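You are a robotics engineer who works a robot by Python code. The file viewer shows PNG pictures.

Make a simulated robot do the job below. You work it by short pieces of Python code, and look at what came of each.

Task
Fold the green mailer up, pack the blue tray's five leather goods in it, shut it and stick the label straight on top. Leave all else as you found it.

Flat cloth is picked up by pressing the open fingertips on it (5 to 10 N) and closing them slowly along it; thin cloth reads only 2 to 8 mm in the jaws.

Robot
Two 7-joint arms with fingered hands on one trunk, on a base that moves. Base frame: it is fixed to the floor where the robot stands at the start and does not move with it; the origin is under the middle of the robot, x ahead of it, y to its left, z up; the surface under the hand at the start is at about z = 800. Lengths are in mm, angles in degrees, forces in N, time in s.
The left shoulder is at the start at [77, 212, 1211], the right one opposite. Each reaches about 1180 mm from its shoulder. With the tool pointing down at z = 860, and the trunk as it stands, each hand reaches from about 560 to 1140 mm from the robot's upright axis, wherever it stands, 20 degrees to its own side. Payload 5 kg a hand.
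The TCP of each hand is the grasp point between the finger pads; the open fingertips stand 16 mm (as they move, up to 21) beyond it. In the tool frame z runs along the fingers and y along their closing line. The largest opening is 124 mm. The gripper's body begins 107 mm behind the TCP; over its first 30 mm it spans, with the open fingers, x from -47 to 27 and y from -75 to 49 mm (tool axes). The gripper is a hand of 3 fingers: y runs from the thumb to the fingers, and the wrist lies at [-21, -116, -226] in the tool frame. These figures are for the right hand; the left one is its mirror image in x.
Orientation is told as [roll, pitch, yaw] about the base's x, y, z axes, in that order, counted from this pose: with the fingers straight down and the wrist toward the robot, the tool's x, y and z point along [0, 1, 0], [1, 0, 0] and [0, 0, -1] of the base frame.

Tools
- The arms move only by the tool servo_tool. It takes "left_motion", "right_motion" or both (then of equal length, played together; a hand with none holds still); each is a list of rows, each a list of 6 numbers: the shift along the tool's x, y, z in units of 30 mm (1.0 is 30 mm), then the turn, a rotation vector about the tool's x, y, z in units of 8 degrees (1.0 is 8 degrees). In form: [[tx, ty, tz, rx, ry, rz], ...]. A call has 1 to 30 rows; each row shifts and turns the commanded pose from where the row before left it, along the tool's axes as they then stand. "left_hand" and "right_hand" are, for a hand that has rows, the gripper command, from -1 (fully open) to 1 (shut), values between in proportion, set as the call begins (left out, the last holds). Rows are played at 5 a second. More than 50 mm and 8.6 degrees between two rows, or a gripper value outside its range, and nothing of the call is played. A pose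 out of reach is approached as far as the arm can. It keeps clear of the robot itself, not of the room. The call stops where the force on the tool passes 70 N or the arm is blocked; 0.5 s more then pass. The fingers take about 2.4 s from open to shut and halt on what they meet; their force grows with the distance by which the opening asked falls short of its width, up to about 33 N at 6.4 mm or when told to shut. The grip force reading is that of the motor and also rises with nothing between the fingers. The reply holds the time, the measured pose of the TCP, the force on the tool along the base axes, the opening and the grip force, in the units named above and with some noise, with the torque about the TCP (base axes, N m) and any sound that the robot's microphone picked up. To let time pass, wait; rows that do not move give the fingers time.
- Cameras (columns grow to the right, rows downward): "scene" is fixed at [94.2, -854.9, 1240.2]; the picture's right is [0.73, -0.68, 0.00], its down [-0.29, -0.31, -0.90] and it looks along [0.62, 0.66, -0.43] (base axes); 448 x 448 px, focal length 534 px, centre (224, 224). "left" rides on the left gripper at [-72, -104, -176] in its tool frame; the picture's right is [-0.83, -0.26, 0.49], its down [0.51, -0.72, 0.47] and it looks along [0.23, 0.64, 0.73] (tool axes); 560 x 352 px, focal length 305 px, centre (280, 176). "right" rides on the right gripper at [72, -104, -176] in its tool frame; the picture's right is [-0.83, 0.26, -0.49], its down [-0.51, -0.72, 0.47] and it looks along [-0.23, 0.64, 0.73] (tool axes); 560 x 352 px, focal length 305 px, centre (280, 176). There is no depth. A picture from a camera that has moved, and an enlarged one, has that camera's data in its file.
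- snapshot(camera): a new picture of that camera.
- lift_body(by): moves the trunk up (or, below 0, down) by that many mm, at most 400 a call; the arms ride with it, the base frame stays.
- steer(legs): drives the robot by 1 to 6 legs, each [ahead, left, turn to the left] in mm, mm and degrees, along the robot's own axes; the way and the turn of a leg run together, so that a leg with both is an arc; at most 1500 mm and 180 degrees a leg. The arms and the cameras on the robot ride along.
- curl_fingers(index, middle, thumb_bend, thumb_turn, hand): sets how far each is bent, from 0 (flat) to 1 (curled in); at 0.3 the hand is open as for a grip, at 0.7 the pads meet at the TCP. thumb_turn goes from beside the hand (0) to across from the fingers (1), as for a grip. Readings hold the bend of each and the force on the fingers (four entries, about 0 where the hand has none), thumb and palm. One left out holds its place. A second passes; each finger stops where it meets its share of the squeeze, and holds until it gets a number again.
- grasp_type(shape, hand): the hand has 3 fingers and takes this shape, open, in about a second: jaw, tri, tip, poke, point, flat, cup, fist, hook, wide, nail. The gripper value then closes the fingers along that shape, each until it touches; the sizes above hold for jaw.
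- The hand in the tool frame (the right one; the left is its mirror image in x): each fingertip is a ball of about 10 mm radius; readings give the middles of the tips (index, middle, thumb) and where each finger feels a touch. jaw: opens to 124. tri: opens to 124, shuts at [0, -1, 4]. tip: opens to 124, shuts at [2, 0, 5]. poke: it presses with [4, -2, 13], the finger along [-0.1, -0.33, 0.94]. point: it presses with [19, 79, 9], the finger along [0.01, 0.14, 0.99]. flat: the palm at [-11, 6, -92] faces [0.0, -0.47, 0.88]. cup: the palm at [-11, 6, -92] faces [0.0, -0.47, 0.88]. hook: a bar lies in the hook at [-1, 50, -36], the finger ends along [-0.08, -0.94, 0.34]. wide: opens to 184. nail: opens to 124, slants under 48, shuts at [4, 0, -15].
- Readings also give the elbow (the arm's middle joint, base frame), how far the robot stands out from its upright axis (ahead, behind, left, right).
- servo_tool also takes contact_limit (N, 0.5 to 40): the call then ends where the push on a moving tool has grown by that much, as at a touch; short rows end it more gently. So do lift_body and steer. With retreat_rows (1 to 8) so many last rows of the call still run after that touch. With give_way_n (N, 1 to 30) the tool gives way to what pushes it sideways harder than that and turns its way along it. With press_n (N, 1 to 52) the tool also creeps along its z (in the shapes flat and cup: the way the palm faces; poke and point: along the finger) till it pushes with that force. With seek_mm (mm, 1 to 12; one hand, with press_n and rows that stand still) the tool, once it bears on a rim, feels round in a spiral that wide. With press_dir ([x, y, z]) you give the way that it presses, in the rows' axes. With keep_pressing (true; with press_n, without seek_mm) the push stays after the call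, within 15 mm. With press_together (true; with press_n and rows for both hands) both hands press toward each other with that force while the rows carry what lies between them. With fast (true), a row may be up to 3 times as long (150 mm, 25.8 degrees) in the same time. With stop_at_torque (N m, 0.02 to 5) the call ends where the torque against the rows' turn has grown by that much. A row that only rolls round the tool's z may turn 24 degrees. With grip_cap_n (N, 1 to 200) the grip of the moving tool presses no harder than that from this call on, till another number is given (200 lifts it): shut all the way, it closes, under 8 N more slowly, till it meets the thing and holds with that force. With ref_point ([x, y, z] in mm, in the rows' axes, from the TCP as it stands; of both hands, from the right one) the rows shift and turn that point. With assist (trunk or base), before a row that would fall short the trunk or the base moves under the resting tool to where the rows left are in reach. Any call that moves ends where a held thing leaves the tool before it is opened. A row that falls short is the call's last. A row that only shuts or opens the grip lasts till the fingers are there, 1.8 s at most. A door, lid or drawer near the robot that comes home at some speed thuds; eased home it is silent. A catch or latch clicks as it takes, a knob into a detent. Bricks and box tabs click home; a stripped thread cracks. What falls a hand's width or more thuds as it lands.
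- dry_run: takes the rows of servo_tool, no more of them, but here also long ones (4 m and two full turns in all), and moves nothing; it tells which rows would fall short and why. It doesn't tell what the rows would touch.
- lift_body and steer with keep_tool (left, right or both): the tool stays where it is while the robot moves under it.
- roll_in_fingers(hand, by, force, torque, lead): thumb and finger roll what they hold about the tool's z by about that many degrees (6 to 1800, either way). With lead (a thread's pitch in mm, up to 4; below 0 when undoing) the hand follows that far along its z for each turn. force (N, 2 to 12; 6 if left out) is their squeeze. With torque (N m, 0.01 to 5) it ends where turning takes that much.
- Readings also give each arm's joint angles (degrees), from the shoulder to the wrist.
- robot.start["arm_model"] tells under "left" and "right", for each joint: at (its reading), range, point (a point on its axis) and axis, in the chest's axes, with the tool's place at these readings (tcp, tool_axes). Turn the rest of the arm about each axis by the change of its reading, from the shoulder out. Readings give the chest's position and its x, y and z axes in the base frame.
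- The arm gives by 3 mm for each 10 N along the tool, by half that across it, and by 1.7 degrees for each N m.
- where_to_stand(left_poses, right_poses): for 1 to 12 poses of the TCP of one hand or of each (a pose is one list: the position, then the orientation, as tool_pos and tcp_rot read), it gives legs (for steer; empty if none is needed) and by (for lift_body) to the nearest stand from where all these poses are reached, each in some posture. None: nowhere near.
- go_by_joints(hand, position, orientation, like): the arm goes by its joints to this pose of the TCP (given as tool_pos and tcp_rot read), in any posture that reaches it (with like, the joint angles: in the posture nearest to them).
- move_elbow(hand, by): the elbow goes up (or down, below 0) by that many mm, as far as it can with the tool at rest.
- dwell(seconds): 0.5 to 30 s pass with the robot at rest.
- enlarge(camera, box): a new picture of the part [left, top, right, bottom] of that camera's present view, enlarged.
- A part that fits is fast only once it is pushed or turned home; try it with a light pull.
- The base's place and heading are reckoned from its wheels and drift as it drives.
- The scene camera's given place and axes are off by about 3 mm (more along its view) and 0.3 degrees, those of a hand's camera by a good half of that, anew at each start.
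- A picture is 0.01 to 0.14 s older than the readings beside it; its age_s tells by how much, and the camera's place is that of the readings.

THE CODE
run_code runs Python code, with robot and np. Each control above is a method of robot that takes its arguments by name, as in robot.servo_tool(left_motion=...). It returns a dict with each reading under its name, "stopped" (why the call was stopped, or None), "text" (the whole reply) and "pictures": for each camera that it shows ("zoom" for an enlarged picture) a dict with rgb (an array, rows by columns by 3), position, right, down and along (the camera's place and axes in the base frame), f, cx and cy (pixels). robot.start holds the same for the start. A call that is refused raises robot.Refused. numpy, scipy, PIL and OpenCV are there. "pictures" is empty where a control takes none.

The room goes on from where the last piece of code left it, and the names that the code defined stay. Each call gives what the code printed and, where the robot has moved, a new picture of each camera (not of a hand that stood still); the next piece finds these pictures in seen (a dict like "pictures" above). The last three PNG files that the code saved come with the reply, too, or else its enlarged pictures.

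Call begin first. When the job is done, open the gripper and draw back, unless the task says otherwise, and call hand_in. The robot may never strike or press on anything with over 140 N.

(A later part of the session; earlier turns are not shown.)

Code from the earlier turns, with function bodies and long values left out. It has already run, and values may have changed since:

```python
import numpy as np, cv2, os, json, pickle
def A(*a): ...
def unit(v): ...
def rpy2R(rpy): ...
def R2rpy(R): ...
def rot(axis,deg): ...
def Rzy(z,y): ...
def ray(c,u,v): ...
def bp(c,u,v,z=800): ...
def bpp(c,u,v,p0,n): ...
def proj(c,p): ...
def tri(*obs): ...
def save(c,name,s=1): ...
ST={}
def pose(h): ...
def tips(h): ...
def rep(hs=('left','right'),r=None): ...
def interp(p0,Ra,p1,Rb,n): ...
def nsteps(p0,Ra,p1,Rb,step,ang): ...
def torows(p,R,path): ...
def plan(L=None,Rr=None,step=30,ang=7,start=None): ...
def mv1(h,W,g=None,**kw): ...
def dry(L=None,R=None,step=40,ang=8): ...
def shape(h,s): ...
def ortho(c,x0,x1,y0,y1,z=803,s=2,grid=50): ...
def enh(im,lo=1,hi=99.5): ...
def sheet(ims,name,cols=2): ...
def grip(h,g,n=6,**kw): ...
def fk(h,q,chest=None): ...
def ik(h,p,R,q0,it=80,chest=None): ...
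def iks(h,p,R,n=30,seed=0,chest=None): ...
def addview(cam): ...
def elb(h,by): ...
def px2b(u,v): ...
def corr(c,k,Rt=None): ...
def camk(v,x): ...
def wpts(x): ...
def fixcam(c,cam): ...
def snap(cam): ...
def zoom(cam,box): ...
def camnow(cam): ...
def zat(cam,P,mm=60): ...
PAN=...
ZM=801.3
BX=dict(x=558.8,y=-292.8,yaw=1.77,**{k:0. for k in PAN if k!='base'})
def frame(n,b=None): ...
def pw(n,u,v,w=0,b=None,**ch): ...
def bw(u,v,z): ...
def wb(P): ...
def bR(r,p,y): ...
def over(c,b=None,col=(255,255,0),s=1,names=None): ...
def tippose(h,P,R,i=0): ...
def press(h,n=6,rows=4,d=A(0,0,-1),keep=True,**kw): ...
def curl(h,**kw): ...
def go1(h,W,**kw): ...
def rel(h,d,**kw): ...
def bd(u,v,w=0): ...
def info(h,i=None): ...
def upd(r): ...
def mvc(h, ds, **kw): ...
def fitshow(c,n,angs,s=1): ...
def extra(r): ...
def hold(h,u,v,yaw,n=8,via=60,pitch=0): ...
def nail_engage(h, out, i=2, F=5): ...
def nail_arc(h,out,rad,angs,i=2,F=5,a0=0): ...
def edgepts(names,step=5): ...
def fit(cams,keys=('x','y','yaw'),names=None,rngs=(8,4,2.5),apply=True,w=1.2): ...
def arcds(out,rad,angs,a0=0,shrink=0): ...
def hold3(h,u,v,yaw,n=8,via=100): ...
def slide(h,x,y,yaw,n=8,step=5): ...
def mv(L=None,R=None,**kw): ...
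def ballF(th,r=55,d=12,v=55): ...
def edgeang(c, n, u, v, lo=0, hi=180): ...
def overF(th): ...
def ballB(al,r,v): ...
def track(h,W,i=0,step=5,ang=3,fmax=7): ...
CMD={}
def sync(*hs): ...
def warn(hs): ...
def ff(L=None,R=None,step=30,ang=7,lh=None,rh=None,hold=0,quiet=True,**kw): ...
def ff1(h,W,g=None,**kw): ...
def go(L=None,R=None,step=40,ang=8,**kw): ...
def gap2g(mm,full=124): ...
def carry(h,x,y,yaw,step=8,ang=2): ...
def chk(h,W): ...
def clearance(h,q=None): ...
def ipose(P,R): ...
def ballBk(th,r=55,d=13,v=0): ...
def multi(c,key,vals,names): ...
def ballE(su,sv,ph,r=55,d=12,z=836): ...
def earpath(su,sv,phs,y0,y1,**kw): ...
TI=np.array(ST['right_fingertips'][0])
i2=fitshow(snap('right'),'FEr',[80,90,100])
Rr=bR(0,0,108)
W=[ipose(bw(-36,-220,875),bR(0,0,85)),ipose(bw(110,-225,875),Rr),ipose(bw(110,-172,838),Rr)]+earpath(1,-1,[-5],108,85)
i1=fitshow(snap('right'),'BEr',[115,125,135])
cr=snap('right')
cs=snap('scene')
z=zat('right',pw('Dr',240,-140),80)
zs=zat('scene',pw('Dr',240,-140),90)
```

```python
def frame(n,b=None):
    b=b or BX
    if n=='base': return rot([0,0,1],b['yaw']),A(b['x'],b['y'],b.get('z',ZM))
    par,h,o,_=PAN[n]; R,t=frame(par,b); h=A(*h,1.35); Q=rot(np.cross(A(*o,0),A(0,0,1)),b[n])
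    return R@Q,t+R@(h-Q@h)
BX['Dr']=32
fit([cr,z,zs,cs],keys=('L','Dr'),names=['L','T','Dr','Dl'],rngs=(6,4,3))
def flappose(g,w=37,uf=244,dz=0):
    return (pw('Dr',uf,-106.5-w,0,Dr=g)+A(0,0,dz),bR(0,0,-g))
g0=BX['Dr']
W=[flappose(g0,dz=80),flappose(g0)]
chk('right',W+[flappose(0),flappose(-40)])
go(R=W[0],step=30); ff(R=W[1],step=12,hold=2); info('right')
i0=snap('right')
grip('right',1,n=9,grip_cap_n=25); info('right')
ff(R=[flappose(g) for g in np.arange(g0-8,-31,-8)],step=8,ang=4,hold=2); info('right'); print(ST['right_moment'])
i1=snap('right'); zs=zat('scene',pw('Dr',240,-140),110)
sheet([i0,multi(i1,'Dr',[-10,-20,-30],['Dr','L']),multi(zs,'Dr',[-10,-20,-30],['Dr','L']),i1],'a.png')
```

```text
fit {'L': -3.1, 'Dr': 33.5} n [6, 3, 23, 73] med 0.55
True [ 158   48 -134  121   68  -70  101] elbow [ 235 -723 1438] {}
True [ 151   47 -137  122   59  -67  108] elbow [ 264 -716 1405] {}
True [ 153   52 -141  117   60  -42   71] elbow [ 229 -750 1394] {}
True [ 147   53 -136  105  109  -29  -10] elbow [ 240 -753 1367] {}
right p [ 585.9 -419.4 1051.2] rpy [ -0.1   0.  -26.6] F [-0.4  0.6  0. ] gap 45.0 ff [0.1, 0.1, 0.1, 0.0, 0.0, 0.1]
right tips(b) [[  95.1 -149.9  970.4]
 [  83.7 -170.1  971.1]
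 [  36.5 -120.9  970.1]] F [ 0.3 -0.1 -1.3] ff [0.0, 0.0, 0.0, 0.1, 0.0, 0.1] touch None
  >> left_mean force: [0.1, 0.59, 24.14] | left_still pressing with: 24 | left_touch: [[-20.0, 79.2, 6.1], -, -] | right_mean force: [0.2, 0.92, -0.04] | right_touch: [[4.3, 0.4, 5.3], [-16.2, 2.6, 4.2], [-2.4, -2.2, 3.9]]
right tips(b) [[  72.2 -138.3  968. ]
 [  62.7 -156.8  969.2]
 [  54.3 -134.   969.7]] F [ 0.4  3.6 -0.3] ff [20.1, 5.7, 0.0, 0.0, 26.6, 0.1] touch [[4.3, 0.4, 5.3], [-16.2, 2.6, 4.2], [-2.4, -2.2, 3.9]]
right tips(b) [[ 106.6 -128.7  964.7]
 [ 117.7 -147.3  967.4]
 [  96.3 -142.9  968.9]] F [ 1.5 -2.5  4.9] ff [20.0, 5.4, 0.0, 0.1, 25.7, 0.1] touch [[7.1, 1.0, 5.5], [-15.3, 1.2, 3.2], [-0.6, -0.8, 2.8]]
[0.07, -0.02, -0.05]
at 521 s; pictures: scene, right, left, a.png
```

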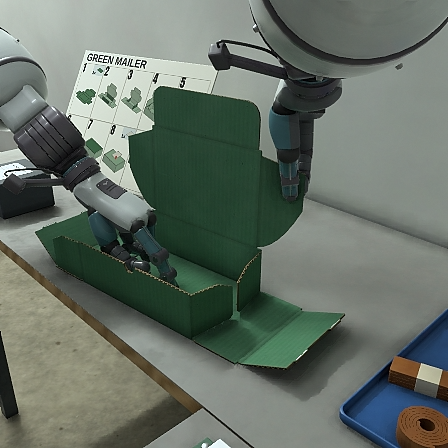

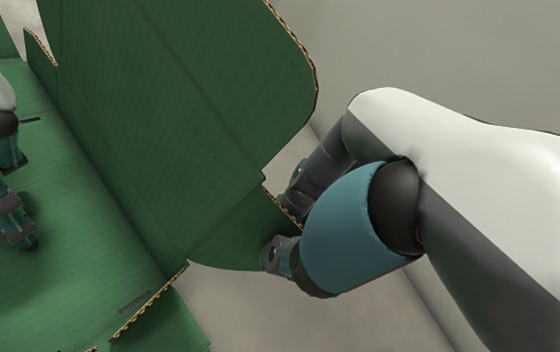

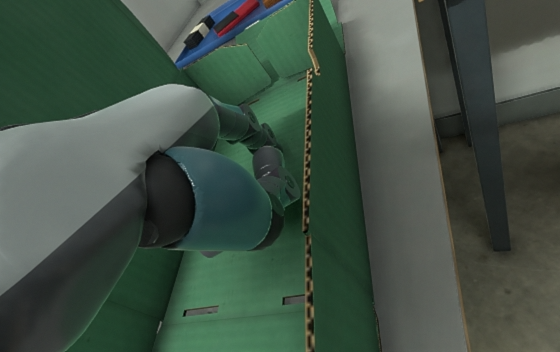

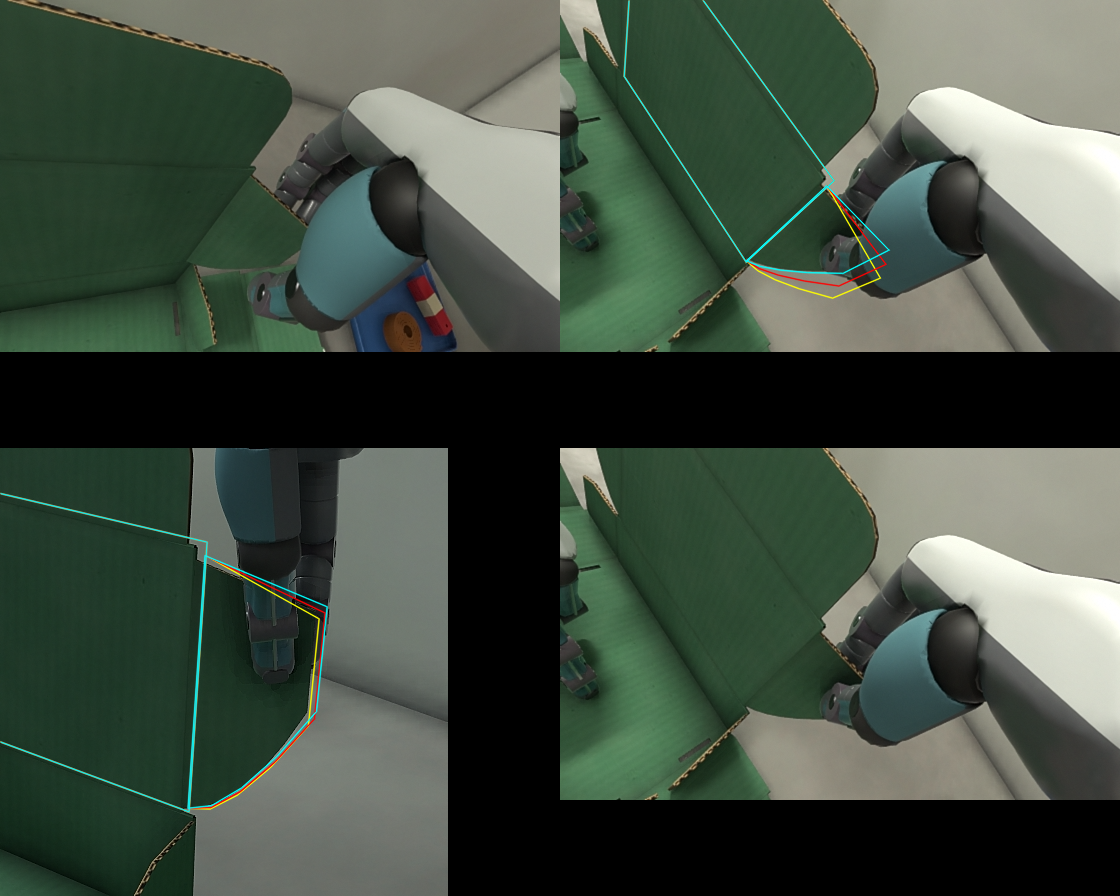

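```python
ff(R=[flappose(g) for g in(-20,-10,-3)],step=8,ang=4)
grip('right',gap2g(45),n=6,grip_cap_n=200)
ff(R=[flappose(-3,w=60,dz=60),(bw(20,-200,1120),bR(0,0,0))],step=25)
elb('right',250)
BX['Dr']=-3
cr=snap('right'); cs=snap('scene'); z=zat('right',pw('Dr',240,-140),80); zs=zat('scene',pw('Dr',240,-140),90)
fit([cr,z,zs,cs],keys=('L','Dr'),names=['L','T','Dr','Dl'],rngs=(10,6,4,3))
sheet([multi(z,'Dr',[-10,0,10],['Dr','L']),over(cr),multi(zs,'Dr',[-10,0,10],['Dr','L']),over(cs)],'a.png')
```

```text
>> left_mean force: [0.18, 0.86, 23.9] | left_still pressing with: 24 | left_touch: [[-19.7, 77.6, 6.0], -, -] | right_mean force: [-0.01, -0.26, 0.06]
elbow [112.2, -813.9, 1380.8] [169.6, 66.9, -135.3, 122.3, 80.7, -57.0, 48.9]
fit {'L': -1.1, 'Dr': 2.1} n [33, 5, 38, 54] med 0.26
at 530 s; pictures: scene, right, left, a.png
```

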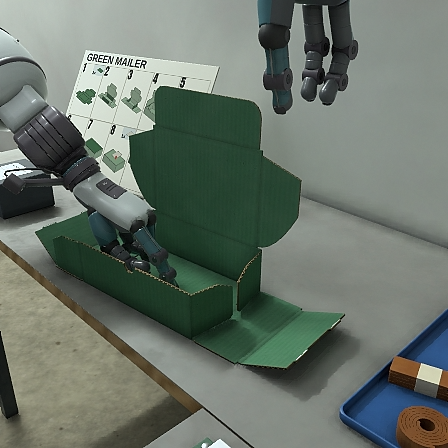

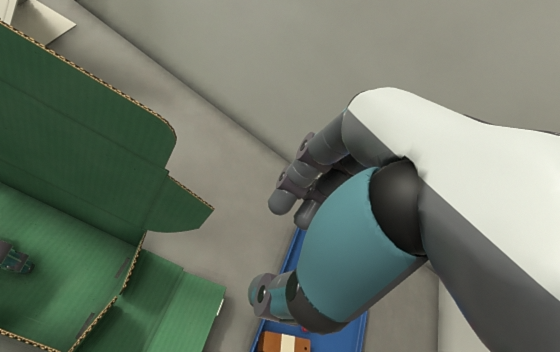

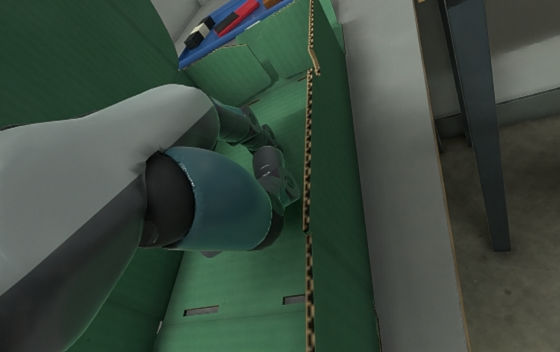

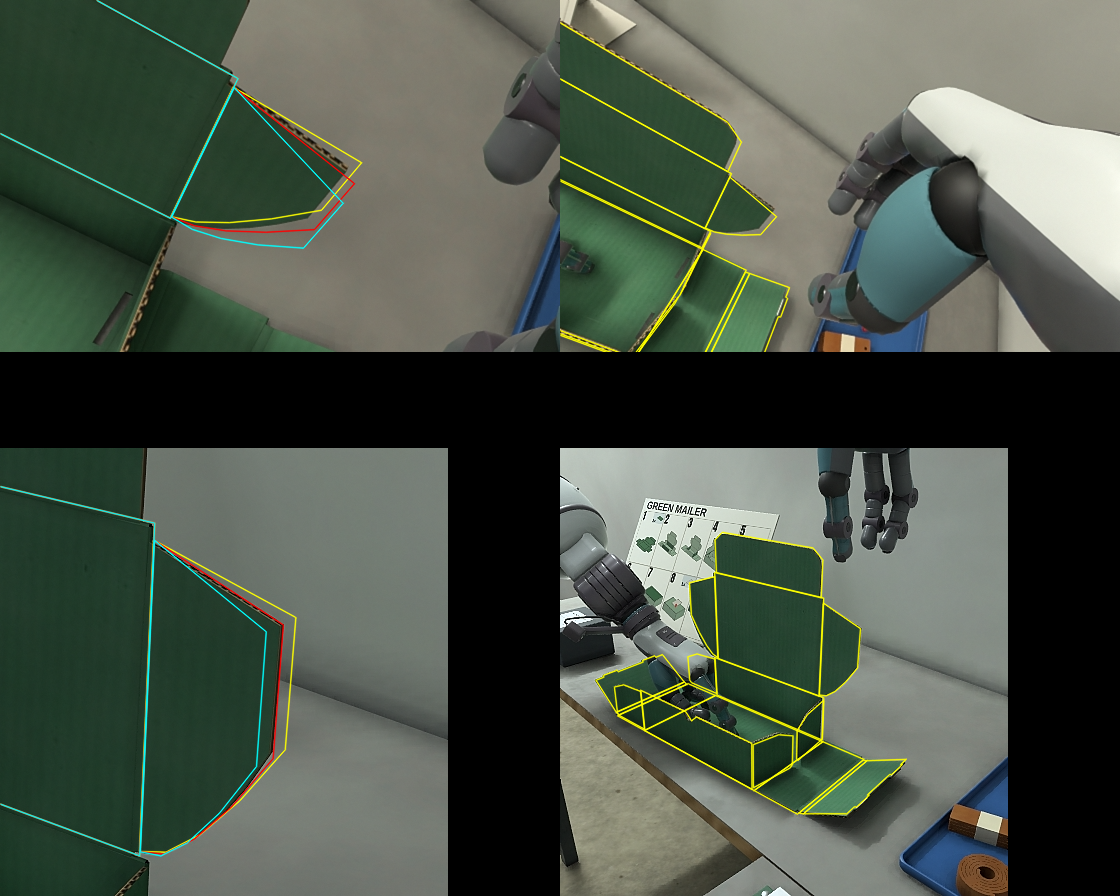

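```python
BX['Dr']=0
def flatindex(h):
    shape(h,'point')
    for i in range(3):
        curl(h,index=0.0,middle=1.0,thumb_bend=1.0,thumb_turn=1.0)
        if ST[h+'_bend'][3]>0.85 and ST[h+'_bend'][1]>0.9 and ST[h+'_bend'][0]<0.05: break
flatindex('right'); TI=np.array(ST['right_fingertips'][0])
def ballS(sv,th,r=52,d=14,u=0):
    t=np.radians(th); return bw(u,sv*(117+r*np.cos(t)+d*np.sin(t)),802.7+r*np.sin(t)-d*np.cos(t))
Rs=bR(0,5,90)
W0=[ipose(bw(0,-275,960),Rs),ipose(bw(0,-278,850),Rs),ipose(bw(0,-278,820),Rs)]
print('thumb knuckle',W0[-1][0]+Rs@A(21,7,-34), 'tray edge y -612')
chk('right',W0+[ipose(ballS(-1,90),Rs)])
go(R=W0[0],step=35); fit([snap('right'),snap('left')],keys=('x','y','yaw'),names=['Sr','Mr','Ir','F'],rngs=(5,3))
sheet([over(snap('right'))],'a.png')
```

```text
right bend [0.01, 1.0, 1.0, 0.93] tips [[16.2, 118.2, -29.3], [-14.1, -9.3, -68.3], [15.4, 32.0, -20.2]]
thumb knuckle [ 549.8 -676.1  834.4] tray edge y -612
True [ 139   65 -128   80  136  -75  -97] elbow [ 178 -809 1293] {}
True [ 128   63 -129   76  138  -67 -104] elbow [ 205 -798 1256] {}
True [ 125   61 -128   74  139  -65 -106] elbow [ 214 -793 1244] {}
True [ 132   59 -130   92  134  -55  -88] elbow [ 225 -784 1275] {}
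right p [ 571.1 -682.4  942.3] rpy [ 0.3  5.2 97.2] F [ 0.2 -0.2 -1.2] gap 60.3 ff [0.0, 0.0, 0.1, 0.0, 0.1, 0.0]
fit {'x': 507.8, 'y': -289.9, 'yaw': 7.6} n [33, 35] med 0.23
at 536 s; pictures: scene, right, a.png
```

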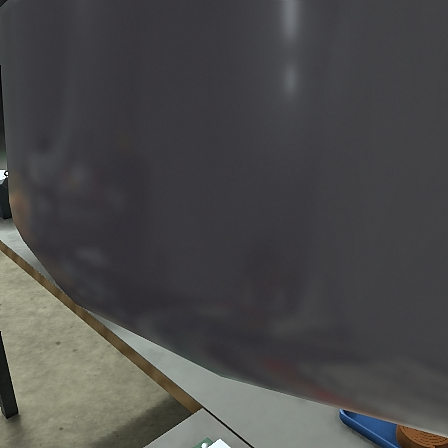

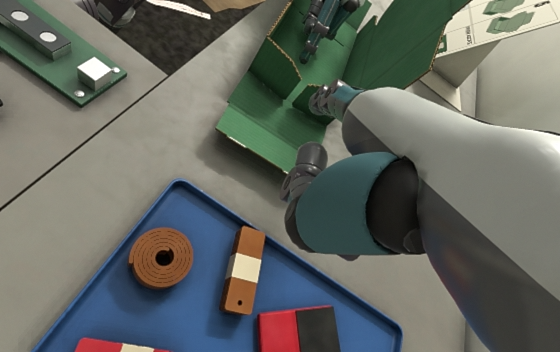

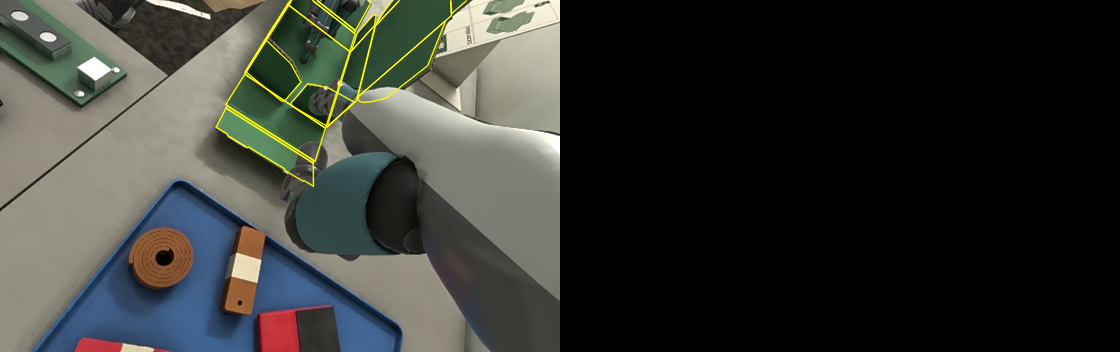

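```python
curl('right',index=0.0,middle=1.0,thumb_bend=1.0,thumb_turn=1.0)
assert ST['right_fingertips'][2][2]<-36
TI=np.array(ST['right_fingertips'][0])
Rs=bR(0,14,90)
go(R=[ipose(bw(0,-273,870),Rs)],step=30)
r=ff(R=[ipose(bw(0,-273,816),Rs)],step=5,contact_limit=2); info('right')
assert not r['stopped']
ff(R=[ipose(bw(0,-255,814),Rs),ipose(bw(0,-225,814),Rs)],step=5,hold=1); info('right',0)
i0=snap('right')
ff(R=[ipose(bw(0,-200,815),bR(0,8,90)),ipose(bw(0,-182,816),bR(0,5,90))],step=5,hold=1); info('right',0)
i1=snap('right')
sheet([over(i0),over(i1),snap('left')],'a.png')
```

```text
right bend [0.0, 1.0, 1.0, 0.93] tips [[16.2, 118.2, -29.3], [-14.1, -9.3, -68.3], [13.4, 43.8, -41.4]]
right p [ 574.8 -678.3  870. ] rpy [ 0.2 13.8 97.8] F [ 0.3 -0.6 -0.5] gap 60.3 ff [0.0, 0.0, 0.1, 0.0, 0.0, 0.0]
right tips(b) [[   0.3 -273.4  814.1]
 [  31.1 -387.8  882.3]
 [   3.4 -342.7  843.6]] F [-0.5  0.6 -0.8] ff [0.1, 0.0, 0.0, 0.1, 0.0, 0.0] touch None
right tips(b) [  -2.8 -220.9  815.8] F [-0.6 -1.   0.4] ff [0.3, 0.0, 0.0, 0.1, 0.0, 0.0] touch [[17.1, 95.0, -76.0], None, None]
right tips(b) [  12.1 -183.3  810.2] F [-0.3 -0.3 -0.6] ff [0.8, 0.0, 0.0, 0.0, 0.0, 0.1] touch [[6.8, 110.5, -47.6], None, None]
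at 548 s; pictures: scene, right, a.png
```

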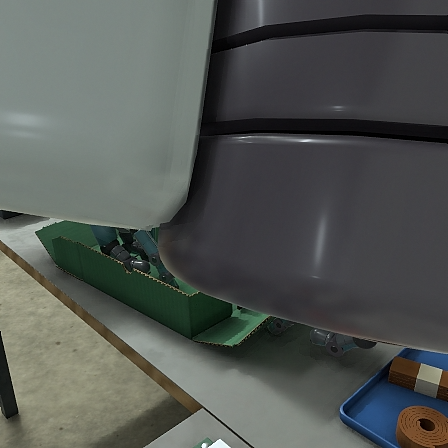

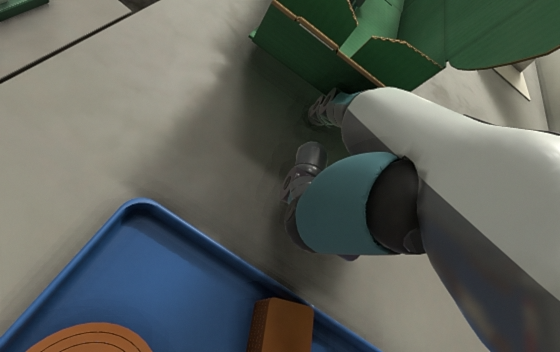

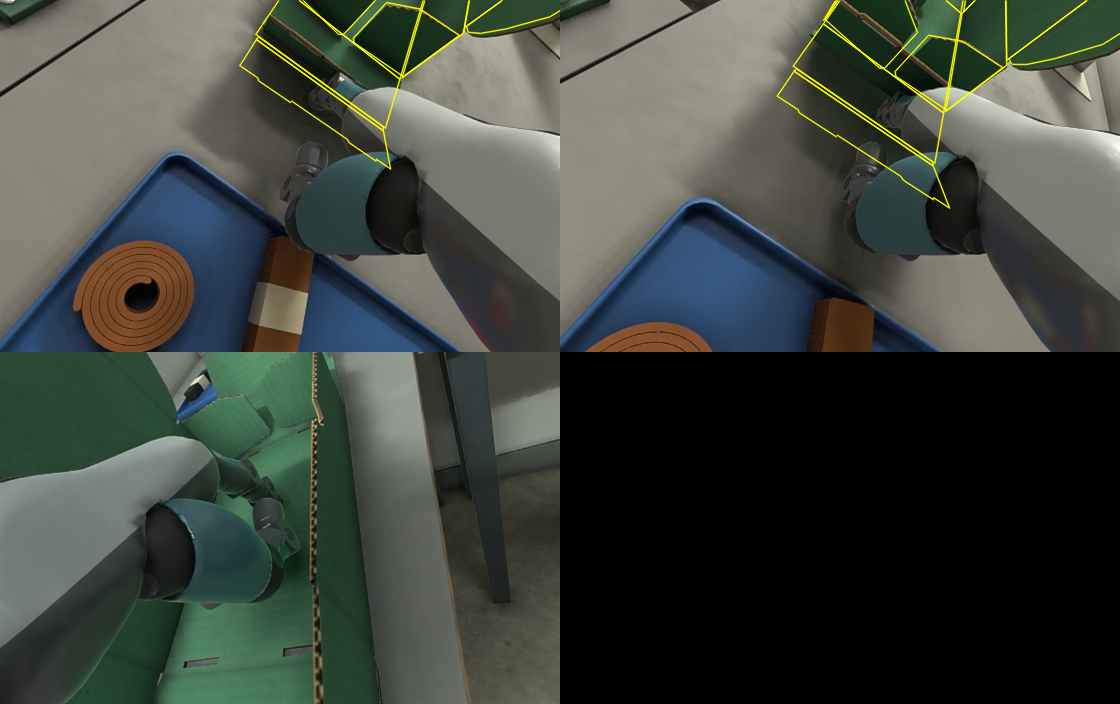

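```python
upd(robot.dwell(seconds=0.8)); info('right',0); info('left',0); rep(); print(ST['right_joint angles'],ST['chest position'],CMD['right'][0])
cr=snap('right'); cl=snap('left'); cs=snap('scene')
BX.update(Sr=22,Mr=17,Ir=17)
fit([cr,cl,cs],keys=('x','y','yaw'),names=['F','FEl','Il','Dr'],rngs=(6,4,3),apply=False)
sheet([over(cr),over(cl),over(cs)],'a.png')
```

```text
right tips(b) [  -3.3 -174.3  819.4] F [-0.3 -1.6 -0.8] ff [1.5, 0.0, 0.0, 0.0, 0.1, 0.0] touch [[18.9, 117.7, -57.8], None, None]
left tips(b) [ -4.2  -6.1 810. ] F [ 0.   0.4 23.2] ff [23.5, 0.1, 0.0, 0.0, 0.0, 0.1] touch [[-19.6, 78.0, 5.4], None, None]
left p [ 489.  -218.7  797.8] rpy [ -0.3  -8.8 -65.3] F [ 0.   0.4 23.2] gap 119.1 ff [23.5, 0.1, 0.0, 0.0, 0.0, 0.1]
right p [ 564.2 -586.6  792.9] rpy [-0.2  5.1 97.6] F [-0.3 -1.6 -0.8] gap 65.6 ff [1.5, 0.0, 0.0, 0.0, 0.1, 0.0]
[117.7, 62.0, -115.8, 84.9, 128.3, -61.0, -92.7] [-52.6, -172.1, 1242.4] [ 563.9 -587.4  797.1]
fit {'x': 510.0, 'y': -292.1, 'yaw': 7.6} n [3, 0, 12] med 0.04
at 550 s; pictures: scene, right, left, a.png
```

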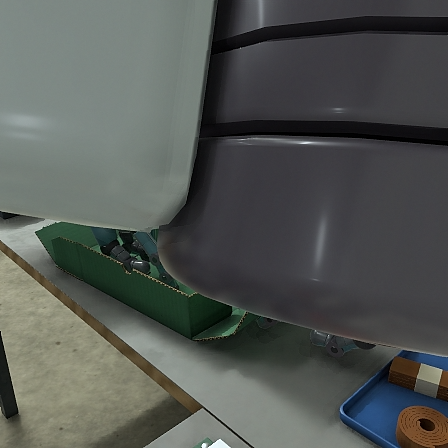

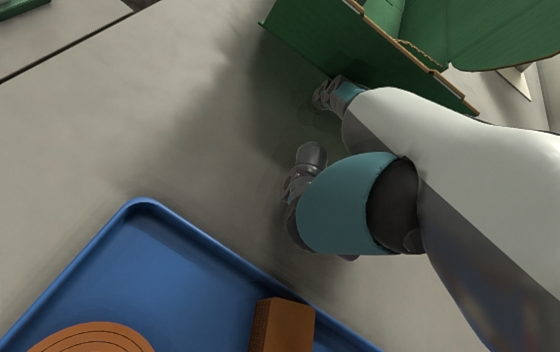

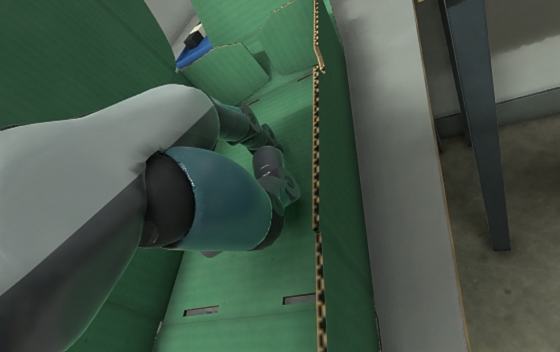

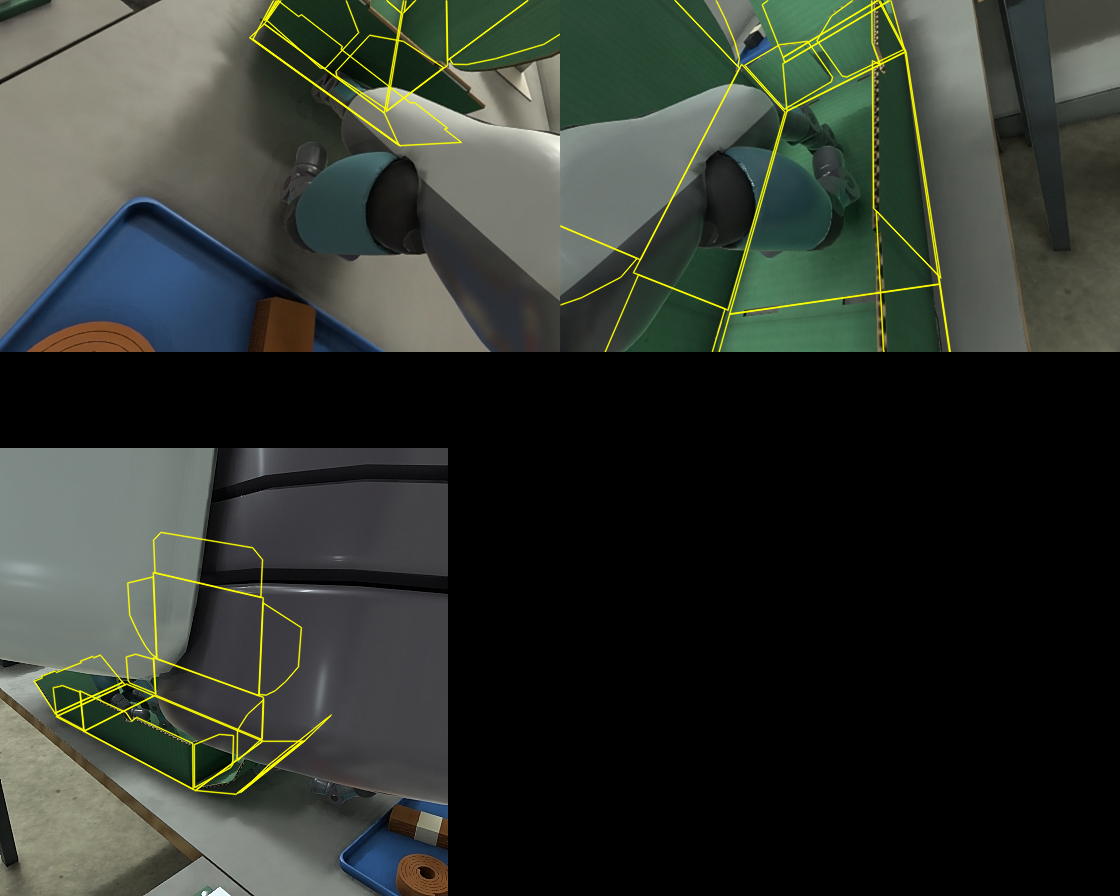

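```python
Rs=bR(0,5,90)
ff(R=[ipose(ballS(-1,t),Rs) for t in(35,45,55,65,75)],step=6,hold=3); info('right',0)
i0=snap('right'); l0=snap('left')
for t in(83,89,93):
    ff(R=[ipose(ballS(-1,t),Rs)],step=3,hold=3); info('right',0)
    if ST['right_finger forces'][0]>6: break
BX.update(Sr=90,Mr=15,Ir=15,FEr=90,BEr=90)
cr=snap('right'); cl=snap('left')
sheet([l0,i0,over(cl),over(cr),cl,cr],'a.png')
```

```text
right tips(b) [   2.2 -137.6  853.7] F [-0.6 -1.2  0.5] ff [1.5, 0.0, 0.1, 0.0, 0.1, 0.0] touch [[7.8, 135.2, -36.6], None, None]
right tips(b) [  -3.2 -143.   845.7] F [ 1.2 -0.8 -0.2] ff [1.3, 0.1, 0.1, 0.0, 0.0, 0.1] touch [[13.4, 118.4, -29.8], None, None]
right tips(b) [ -10.9 -136.5  848.7] F [-0.2 -1.4 -1.3] ff [1.7, 0.0, 0.1, 0.0, 0.1, 0.1] touch [[22.1, 125.3, -22.5], None, None]
right tips(b) [  -4.5 -125.6  856.6] F [-3.3 -8.  -0.2] ff [7.6, 0.1, 0.0, 0.1, 0.0, 0.1] touch [[12.0, 132.5, -34.1], None, None]
at 559 s; pictures: scene, right, a.png
```

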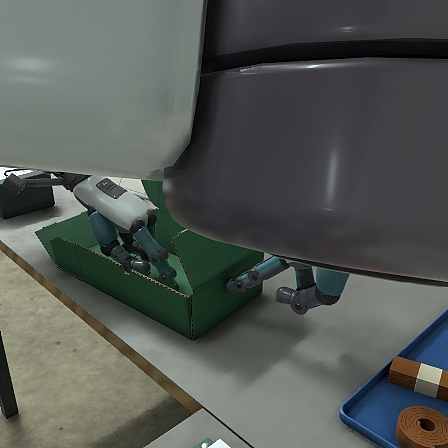

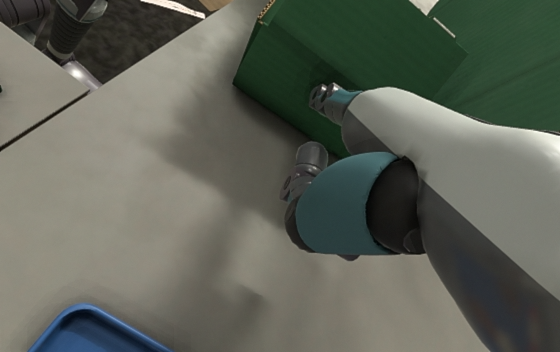

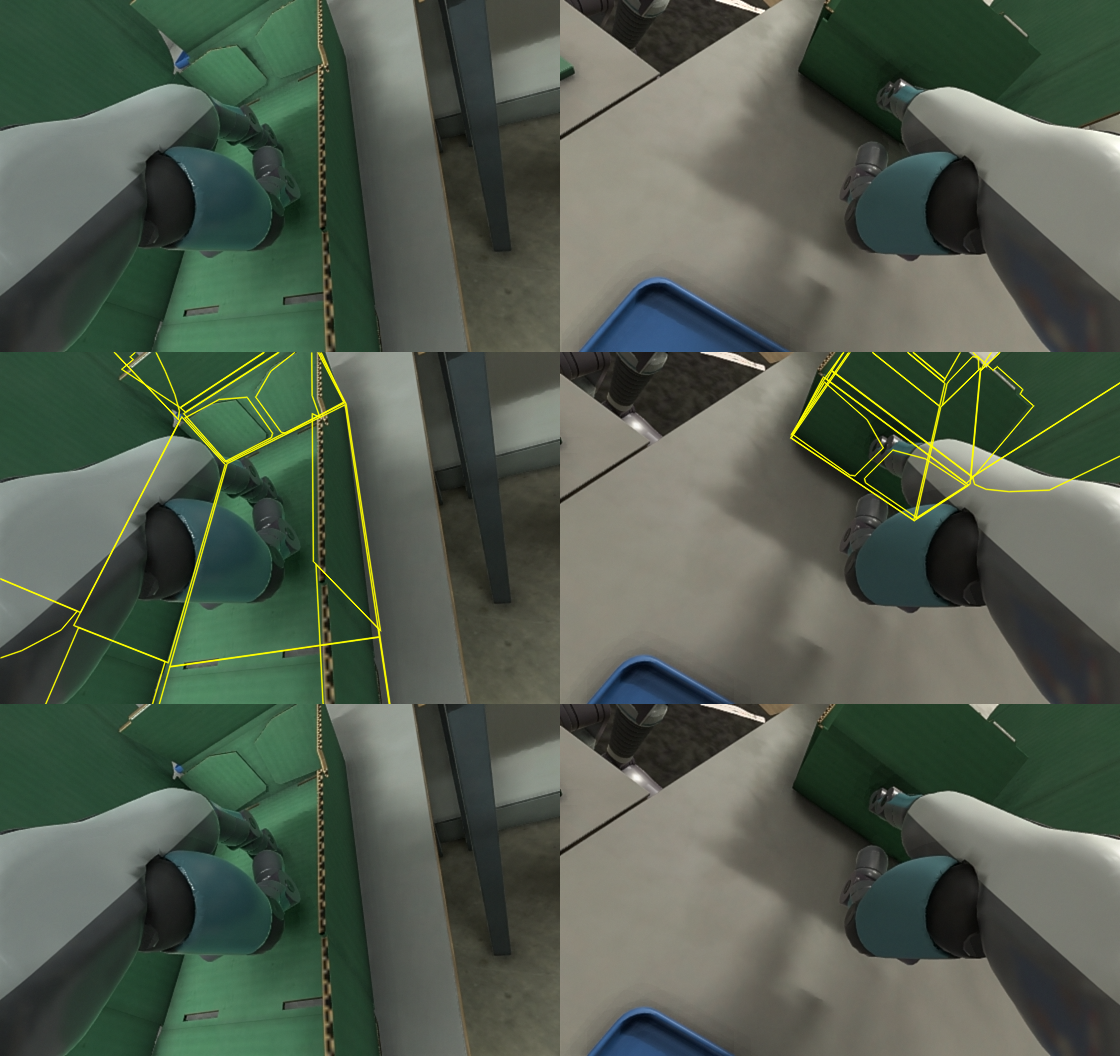

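```python
for i in range(6):
    upd(robot.dwell(seconds=0.5)); print(ST['time_s'],A(*ST['right_tool_pos']),A(*ST['right_joint angles']),A(*ST['chest position']),ST['right_finger forces'][0],A(*ST['left_tool_pos']))
```

```text
559.9 [ 556.5 -535.   834.5] [ 119.8   61.8 -114.2   91.4  125.8  -60.5  -85.1] [ -53.8 -173.  1245.4] 8.0 [ 487.7 -220.2  797.6]
560.4 [ 557.6 -534.1  833.5] [ 119.9   61.8 -114.2   91.3  126.   -60.2  -84.3] [ -53.1 -173.1 1245.7] 7.5 [ 488.1 -218.   797.6]
560.9 [ 556.2 -530.6  835.1] [ 119.9   61.7 -114.3   91.6  125.8  -60.3  -84.5] [ -52.6 -171.5 1246.5] 1.1 [ 488.3 -218.7  797.4]
561.5 [ 557.3 -532.3  834.1] [ 120.    61.7 -114.4   91.6  125.6  -60.2  -84.2] [ -52.5 -171.8 1246.6] 1.6 [ 488.  -219.   797.6]
562.0 [ 556.9 -533.5  835.2] [ 119.9   61.8 -114.3   91.6  125.7  -60.4  -84.8] [ -55.1 -172.8 1246.8] 2.3 [ 487.3 -220.5  796.7]
562.5 [ 556.4 -532.8  835.1] [ 120.    61.7 -114.4   91.6  125.6  -60.2  -84.3] [ -54.7 -172.4 1246.8] 1.5 [ 487.5 -220.2  796.6]
at 563 s; pictures: scene, right, left
```

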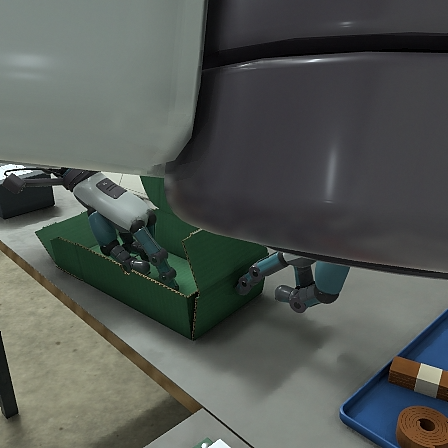

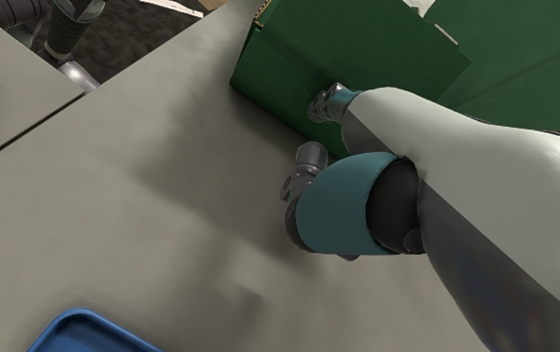

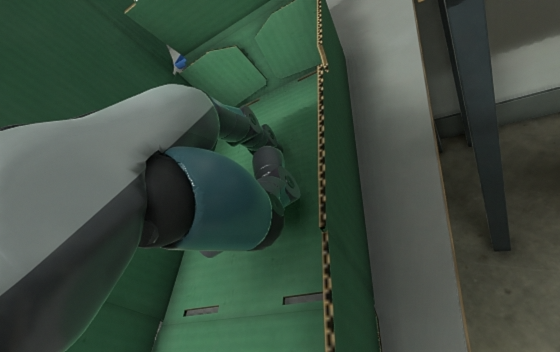

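```python
ff(R=[ipose(bw(0,-175,850),Rs),ipose(bw(0,-230,870),Rs),(bw(0,-300,960),bR(0,-10,90))],step=15)
shape('right','jaw'); grip('right',gap2g(80),n=8); print(ST['right_fingertips'],ST['right_finger_gap'])
BX.update(Sr=57,FEr=84,BEr=84)
cr=snap('right'); cl=snap('left')
fit([cr,cl],keys=('x','y','yaw'),names=['F','Dr','Ir','Sr','Il'],rngs=(6,4,3),apply=False)
sheet([over(cr),over(cl)],'a.png')
```

```text
>> left_mean force: [0.02, 0.42, 23.66] | left_still pressing with: 24 | left_touch: [[-18.9, 77.9, 6.0], -, -] | right_mean force: [0.18, -0.02, -0.14]
[[7.8, 48.5, 4.0], [-15.6, 50.1, 4.7], [0.0, -51.2, 4.1]] 81.3
fit {'x': 508.7, 'y': -289.5, 'yaw': 7.5} n [20, 10] med 0.07
at 570 s; pictures: scene, right, a.png
```

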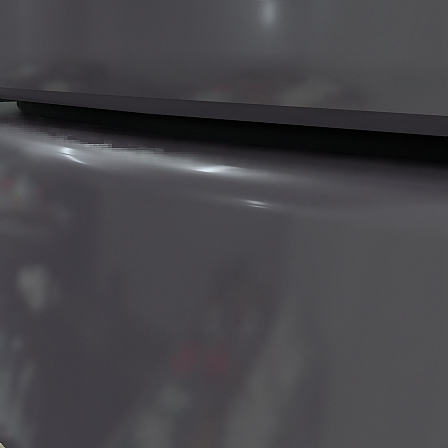

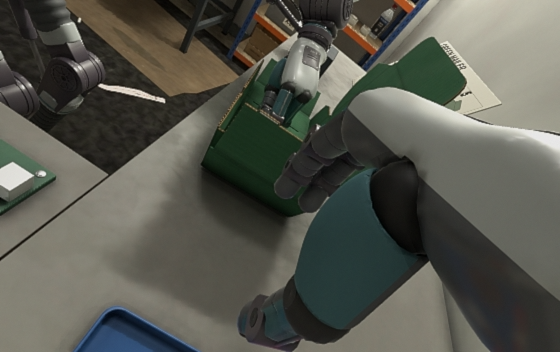

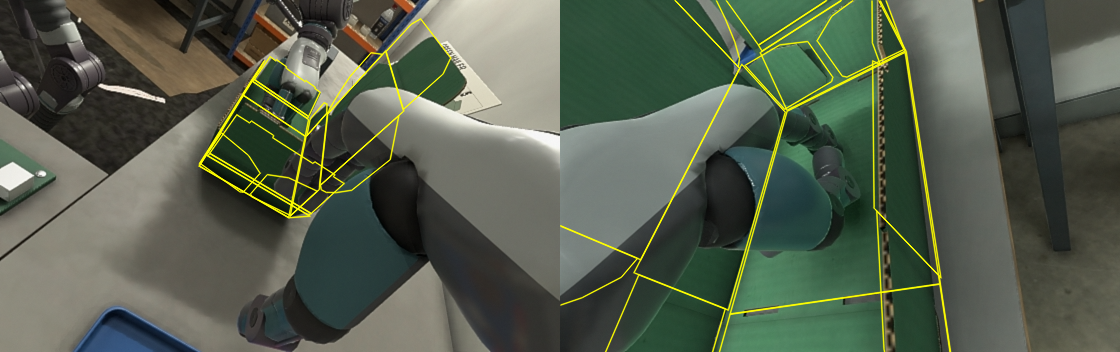

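```python
def fpose(sv,v,z,gap,pitch,u=0):
    R=bR(0,pitch,-90*sv); return (bw(u,sv*v,z)-R@A(4*sv,gap/2+10,4.5),R)
def ballI(al,r=48,d=12):
    # al: angle of inner panel below horizontal; returns |v|, z
    t=np.radians(al); return (113.5-r*np.cos(t)-d*np.sin(t), 876-r*np.sin(t)+d*np.cos(t))
W0=[fpose(-1,190,915,80,-20)]
W1=[fpose(-1,150,920,80,-20),fpose(-1,120,926,80,-20)]+[fpose(-1,*ballI(a),80,-20) for a in(-65,-50,-35,-20)]
chk('right',W0+W1[-1:]+[fpose(-1,*ballI(60),30,-5)])
go(R=W0,step=20)
ff(R=W1,step=6,hold=3); info('right')
BX.update(Sr=90,Mr=35,Ir=35,FEr=90,BEr=90)
cr=snap('right'); cl=snap('left')
sheet([over(cr),over(cl),cr,cl],'a.png')
```

```text
True [ 116   67 -107   87  151  -70 -100] elbow [ 175 -814 1218] {}
True [ 115   63 -108   98  149  -57  -93] elbow [ 204 -798 1215] {}
True [ 121   58 -116  102  132  -49  -80] elbow [ 238 -777 1234] {}
right p [ 535.7 -526.1  902.5] rpy [ -0.5 -20.1  97.4] F [ 0.2  0.  -0.4] gap 81.3 ff [0.0, 0.1, 0.0, 0.1, 0.0, 0.1]
right tips(b) [[ -12.2  -72.9  903.9]
 [  11.8  -72.3  904. ]
 [  -3.4 -167.8  869.6]] F [ 0.9 -1.7  0.8] ff [0.0, 1.9, 0.0, 0.0, 0.0, 0.0] touch [None, [-9.8, 48.5, 15.8], None]
at 579 s; pictures: scene, right, left, a.png
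```

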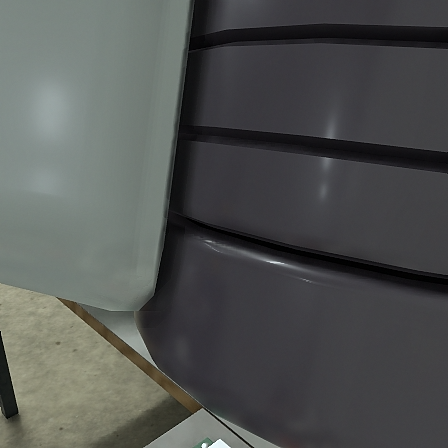

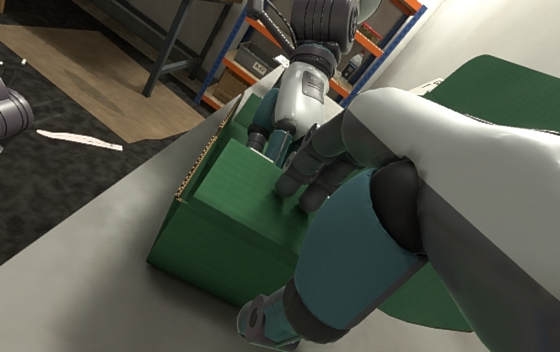

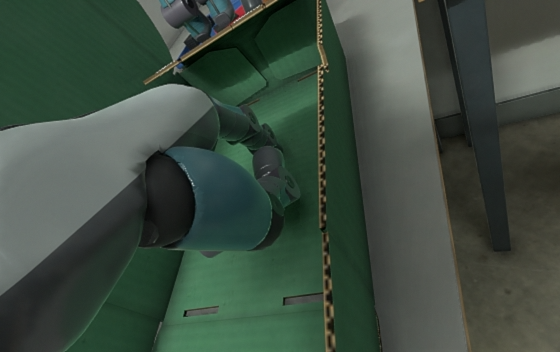

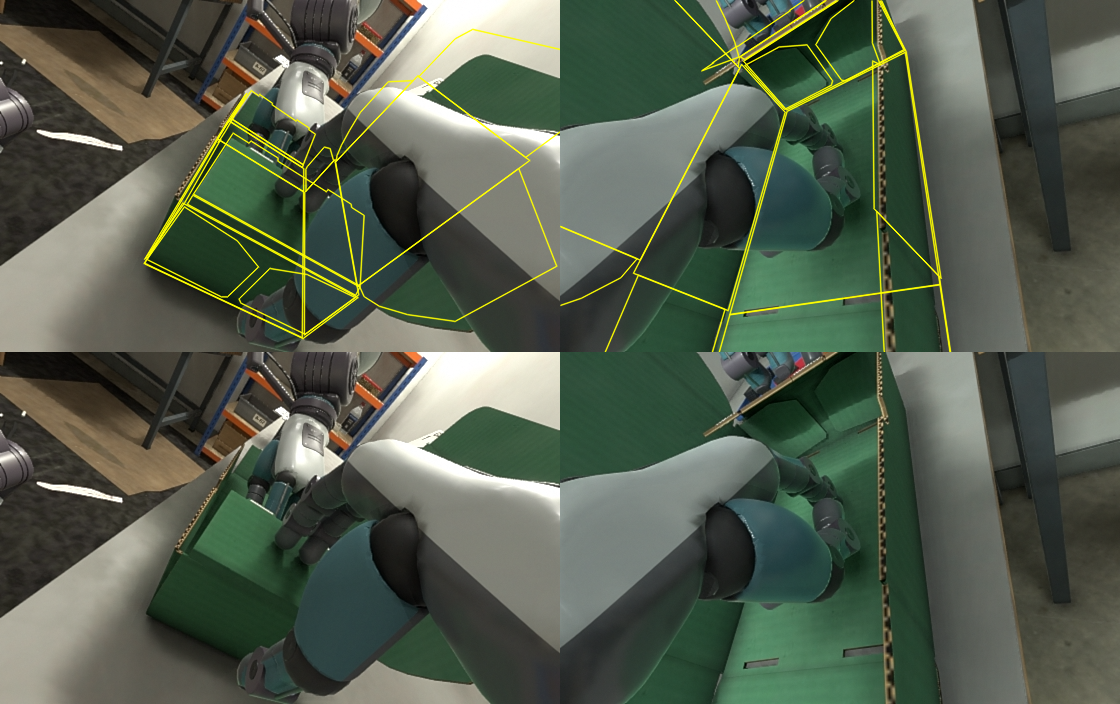

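```python
def roll_step(h,sv,al,pitch,vt=130):
    v,z=ballI(al); gap=(vt-v)/np.cos(np.radians(pitch))-20
    r=ff1(h,[fpose(sv,v,z,gap,pitch)],g=gap2g(gap),step=4,ang=2,hold=3)
    print(al,round(gap),ST[h+'_finger_gap'],end=' '); info(h)
grip('right',gap2g(60),n=3)
for al,pit in[(-10,-21),(10,-19),(30,-13),(50,-7)]:
    roll_step('right',-1,al,pit)
    if np.linalg.norm(ST['right_ft_force'])>12: break
cr=snap('right'); cl=snap('left')
sheet([cr,cl,zat('left',bw(0,-110,835),60)],'a.png')
```

```text
>> left_mean force: [-0.1, 0.72, 23.53] | left_still pressing with: 24 | left_touch: [[-18.6, 77.1, 5.3], -, -] | right_mean force: [0.34, -0.36, 2.59] | right_touch: [-, [-9.6, 36.3, 16.0], -]
-10 46 46.4 right tips(b) [[ -12.   -69.   895. ]
 [  12.1  -69.2  895. ]
 [  -3.6 -131.1  872.7]] F [ 0.6 -1.6  2.1] ff [0.1, 2.1, 0.1, 0.1, 0.0, 0.1] touch [None, [-11.7, 30.3, 15.5], None]
10 50 49.8 right tips(b) [[ -12.   -61.9  880.1]
 [  12.5  -62.6  880.1]
 [  -2.9 -129.5  858.2]] F [-0.5  1.1  1.8] ff [0.0, 2.0, 0.1, 0.0, 0.0, 0.0] touch [None, [-14.4, 33.3, 16.0], None]
30 46 45.5 right tips(b) [[ -12.5  -64.6  862.9]
 [  11.2  -66.   861.1]
 [  -3.1 -130.4  848.9]] F [-0.7  0.1  1. ] ff [0.1, 1.8, 0.1, 0.0, 0.0, 0.0] touch [None, [-16.1, 30.0, 16.0], None]
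50 37 35.5 right tips(b) [[ -12.5  -72.6  847.1]
 [  11.2  -73.1  846.7]
 [  -2.6 -131.2  841.4]] F [-1.   1.1  1.4] ff [0.9, 0.6, 0.0, 0.0, 0.0, 0.0] touch [[8.4, 20.6, 9.3], [-15.4, 20.7, 10.2], None]
at 588 s; pictures: scene, right, left, a.png
```

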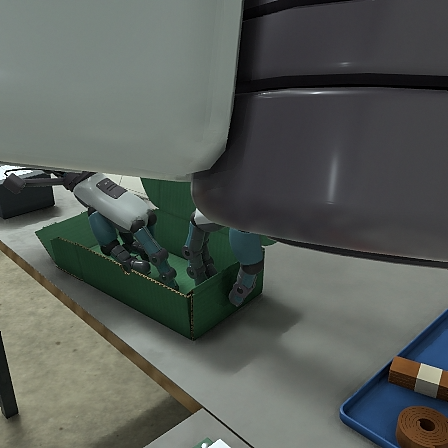

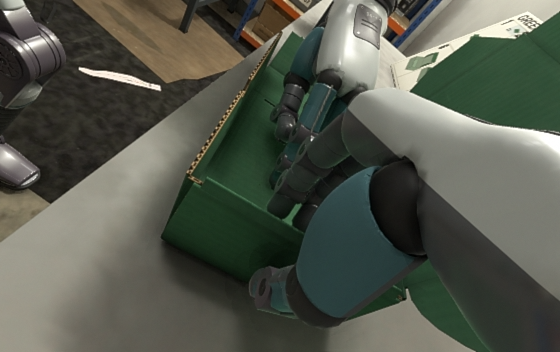

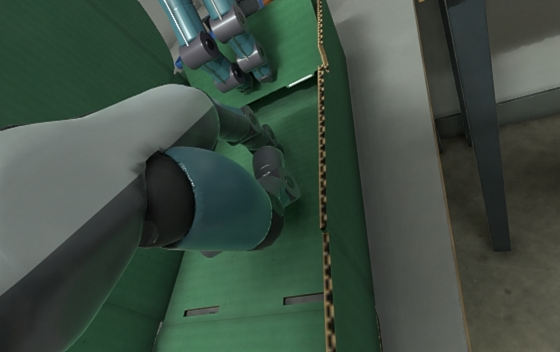

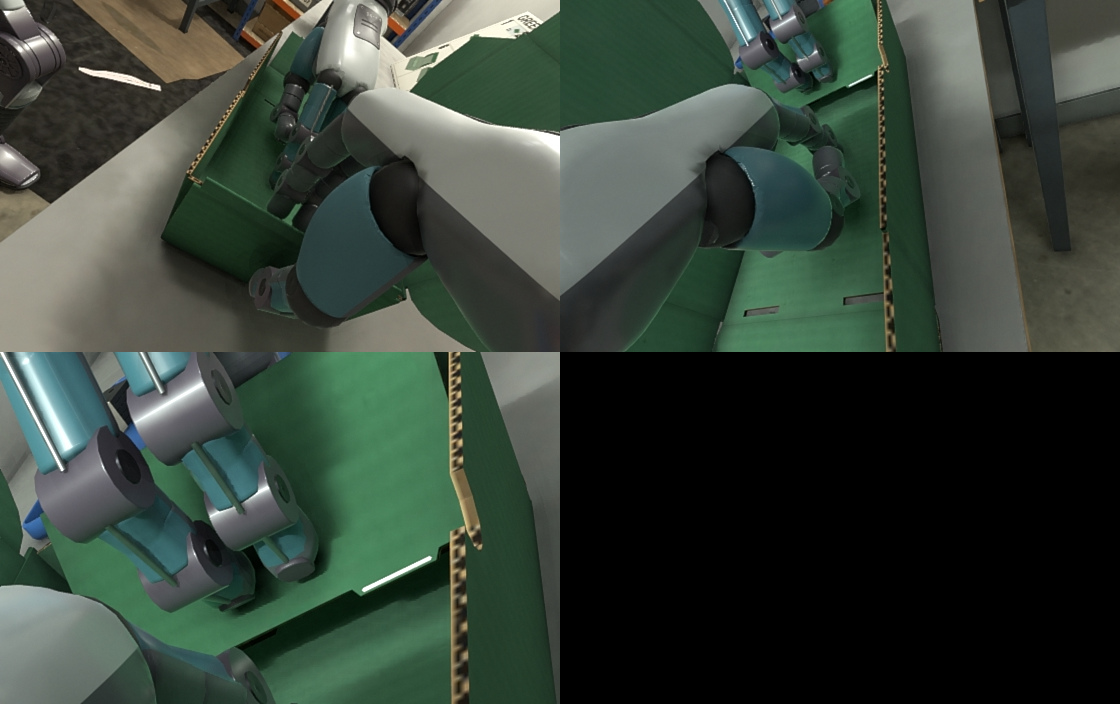

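```python
for al,pit in[(65,-3),(77,0),(86,0)]:
    roll_step('right',-1,al,pit,vt=128.5)
    if np.linalg.norm(ST['right_ft_force'])>15: break
i0=zat('left',bw(-20,-110,820),40)
r=grip('right',1,n=8,grip_cap_n=200); info('right'); print(ST['right_finger_gap'],ST['right_finger_force'])
i1=zat('left',bw(-20,-110,820),40)
sheet([i0,i1,snap('right'),snap('left')],'a.png')
```

```text
65 26 28.4 right tips(b) [[ -13.   -81.9  836.2]
 [  12.1  -81.4  837. ]
 [  -4.7 -124.1  836. ]] F [-0.4  2.6  0.1] ff [2.5, 0.7, 0.1, 0.0, 1.5, 0.0] touch [[9.7, 14.8, 7.4], [-15.9, 13.7, 6.8], [0.7, -9.7, 2.6]]
77 17 16.8 right tips(b) [[ -12.6  -91.4  832.4]
 [  10.7  -91.1  833.5]
 [  -5.  -122.2  836. ]] F [-0.4  0.4  3.8] ff [7.4, 3.0, 0.0, 0.1, 10.4, 0.0] touch [[8.4, 10.2, 6.1], [-15.4, 9.9, 6.2], [0.2, -5.3, 2.1]]
86 10 12.7 right tips(b) [[ -11.9  -98.4  831.3]
 [  11.8  -98.9  831.4]
 [  -5.  -123.4  833.4]] F [-1.1  1.   4.4] ff [6.2, 2.7, 0.0, 0.1, 7.7, 0.0] touch [[8.8, 5.9, 4.0], [-15.6, 6.0, 4.6], [0.5, -3.0, 2.1]]
  >> left_mean force: [0.04, 0.18, 23.85] | left_still pressing with: 24 | left_touch: [[-19.7, 79.1, 5.8], -, -] | right_mean force: [-0.82, 0.49, 4.2] | right_touch: [[7.1, 6.6, 3.6], [-15.7, 6.3, 4.0], [0.6, -2.3, 1.4]]
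right tips(b) [[ -11.1  -99.8  830.4]
 [  10.9  -99.7  830.7]
 [  -4.  -122.8  832.7]] F [ 0.3 -0.2  3.5] ff [19.0, 9.6, 0.1, 0.0, 28.0, 0.0] touch [[7.1, 6.6, 3.6], [-15.7, 6.3, 4.0], [0.6, -2.3, 1.4]]
9.8 33.5
at 594 s; pictures: scene, right, left, a.png
```

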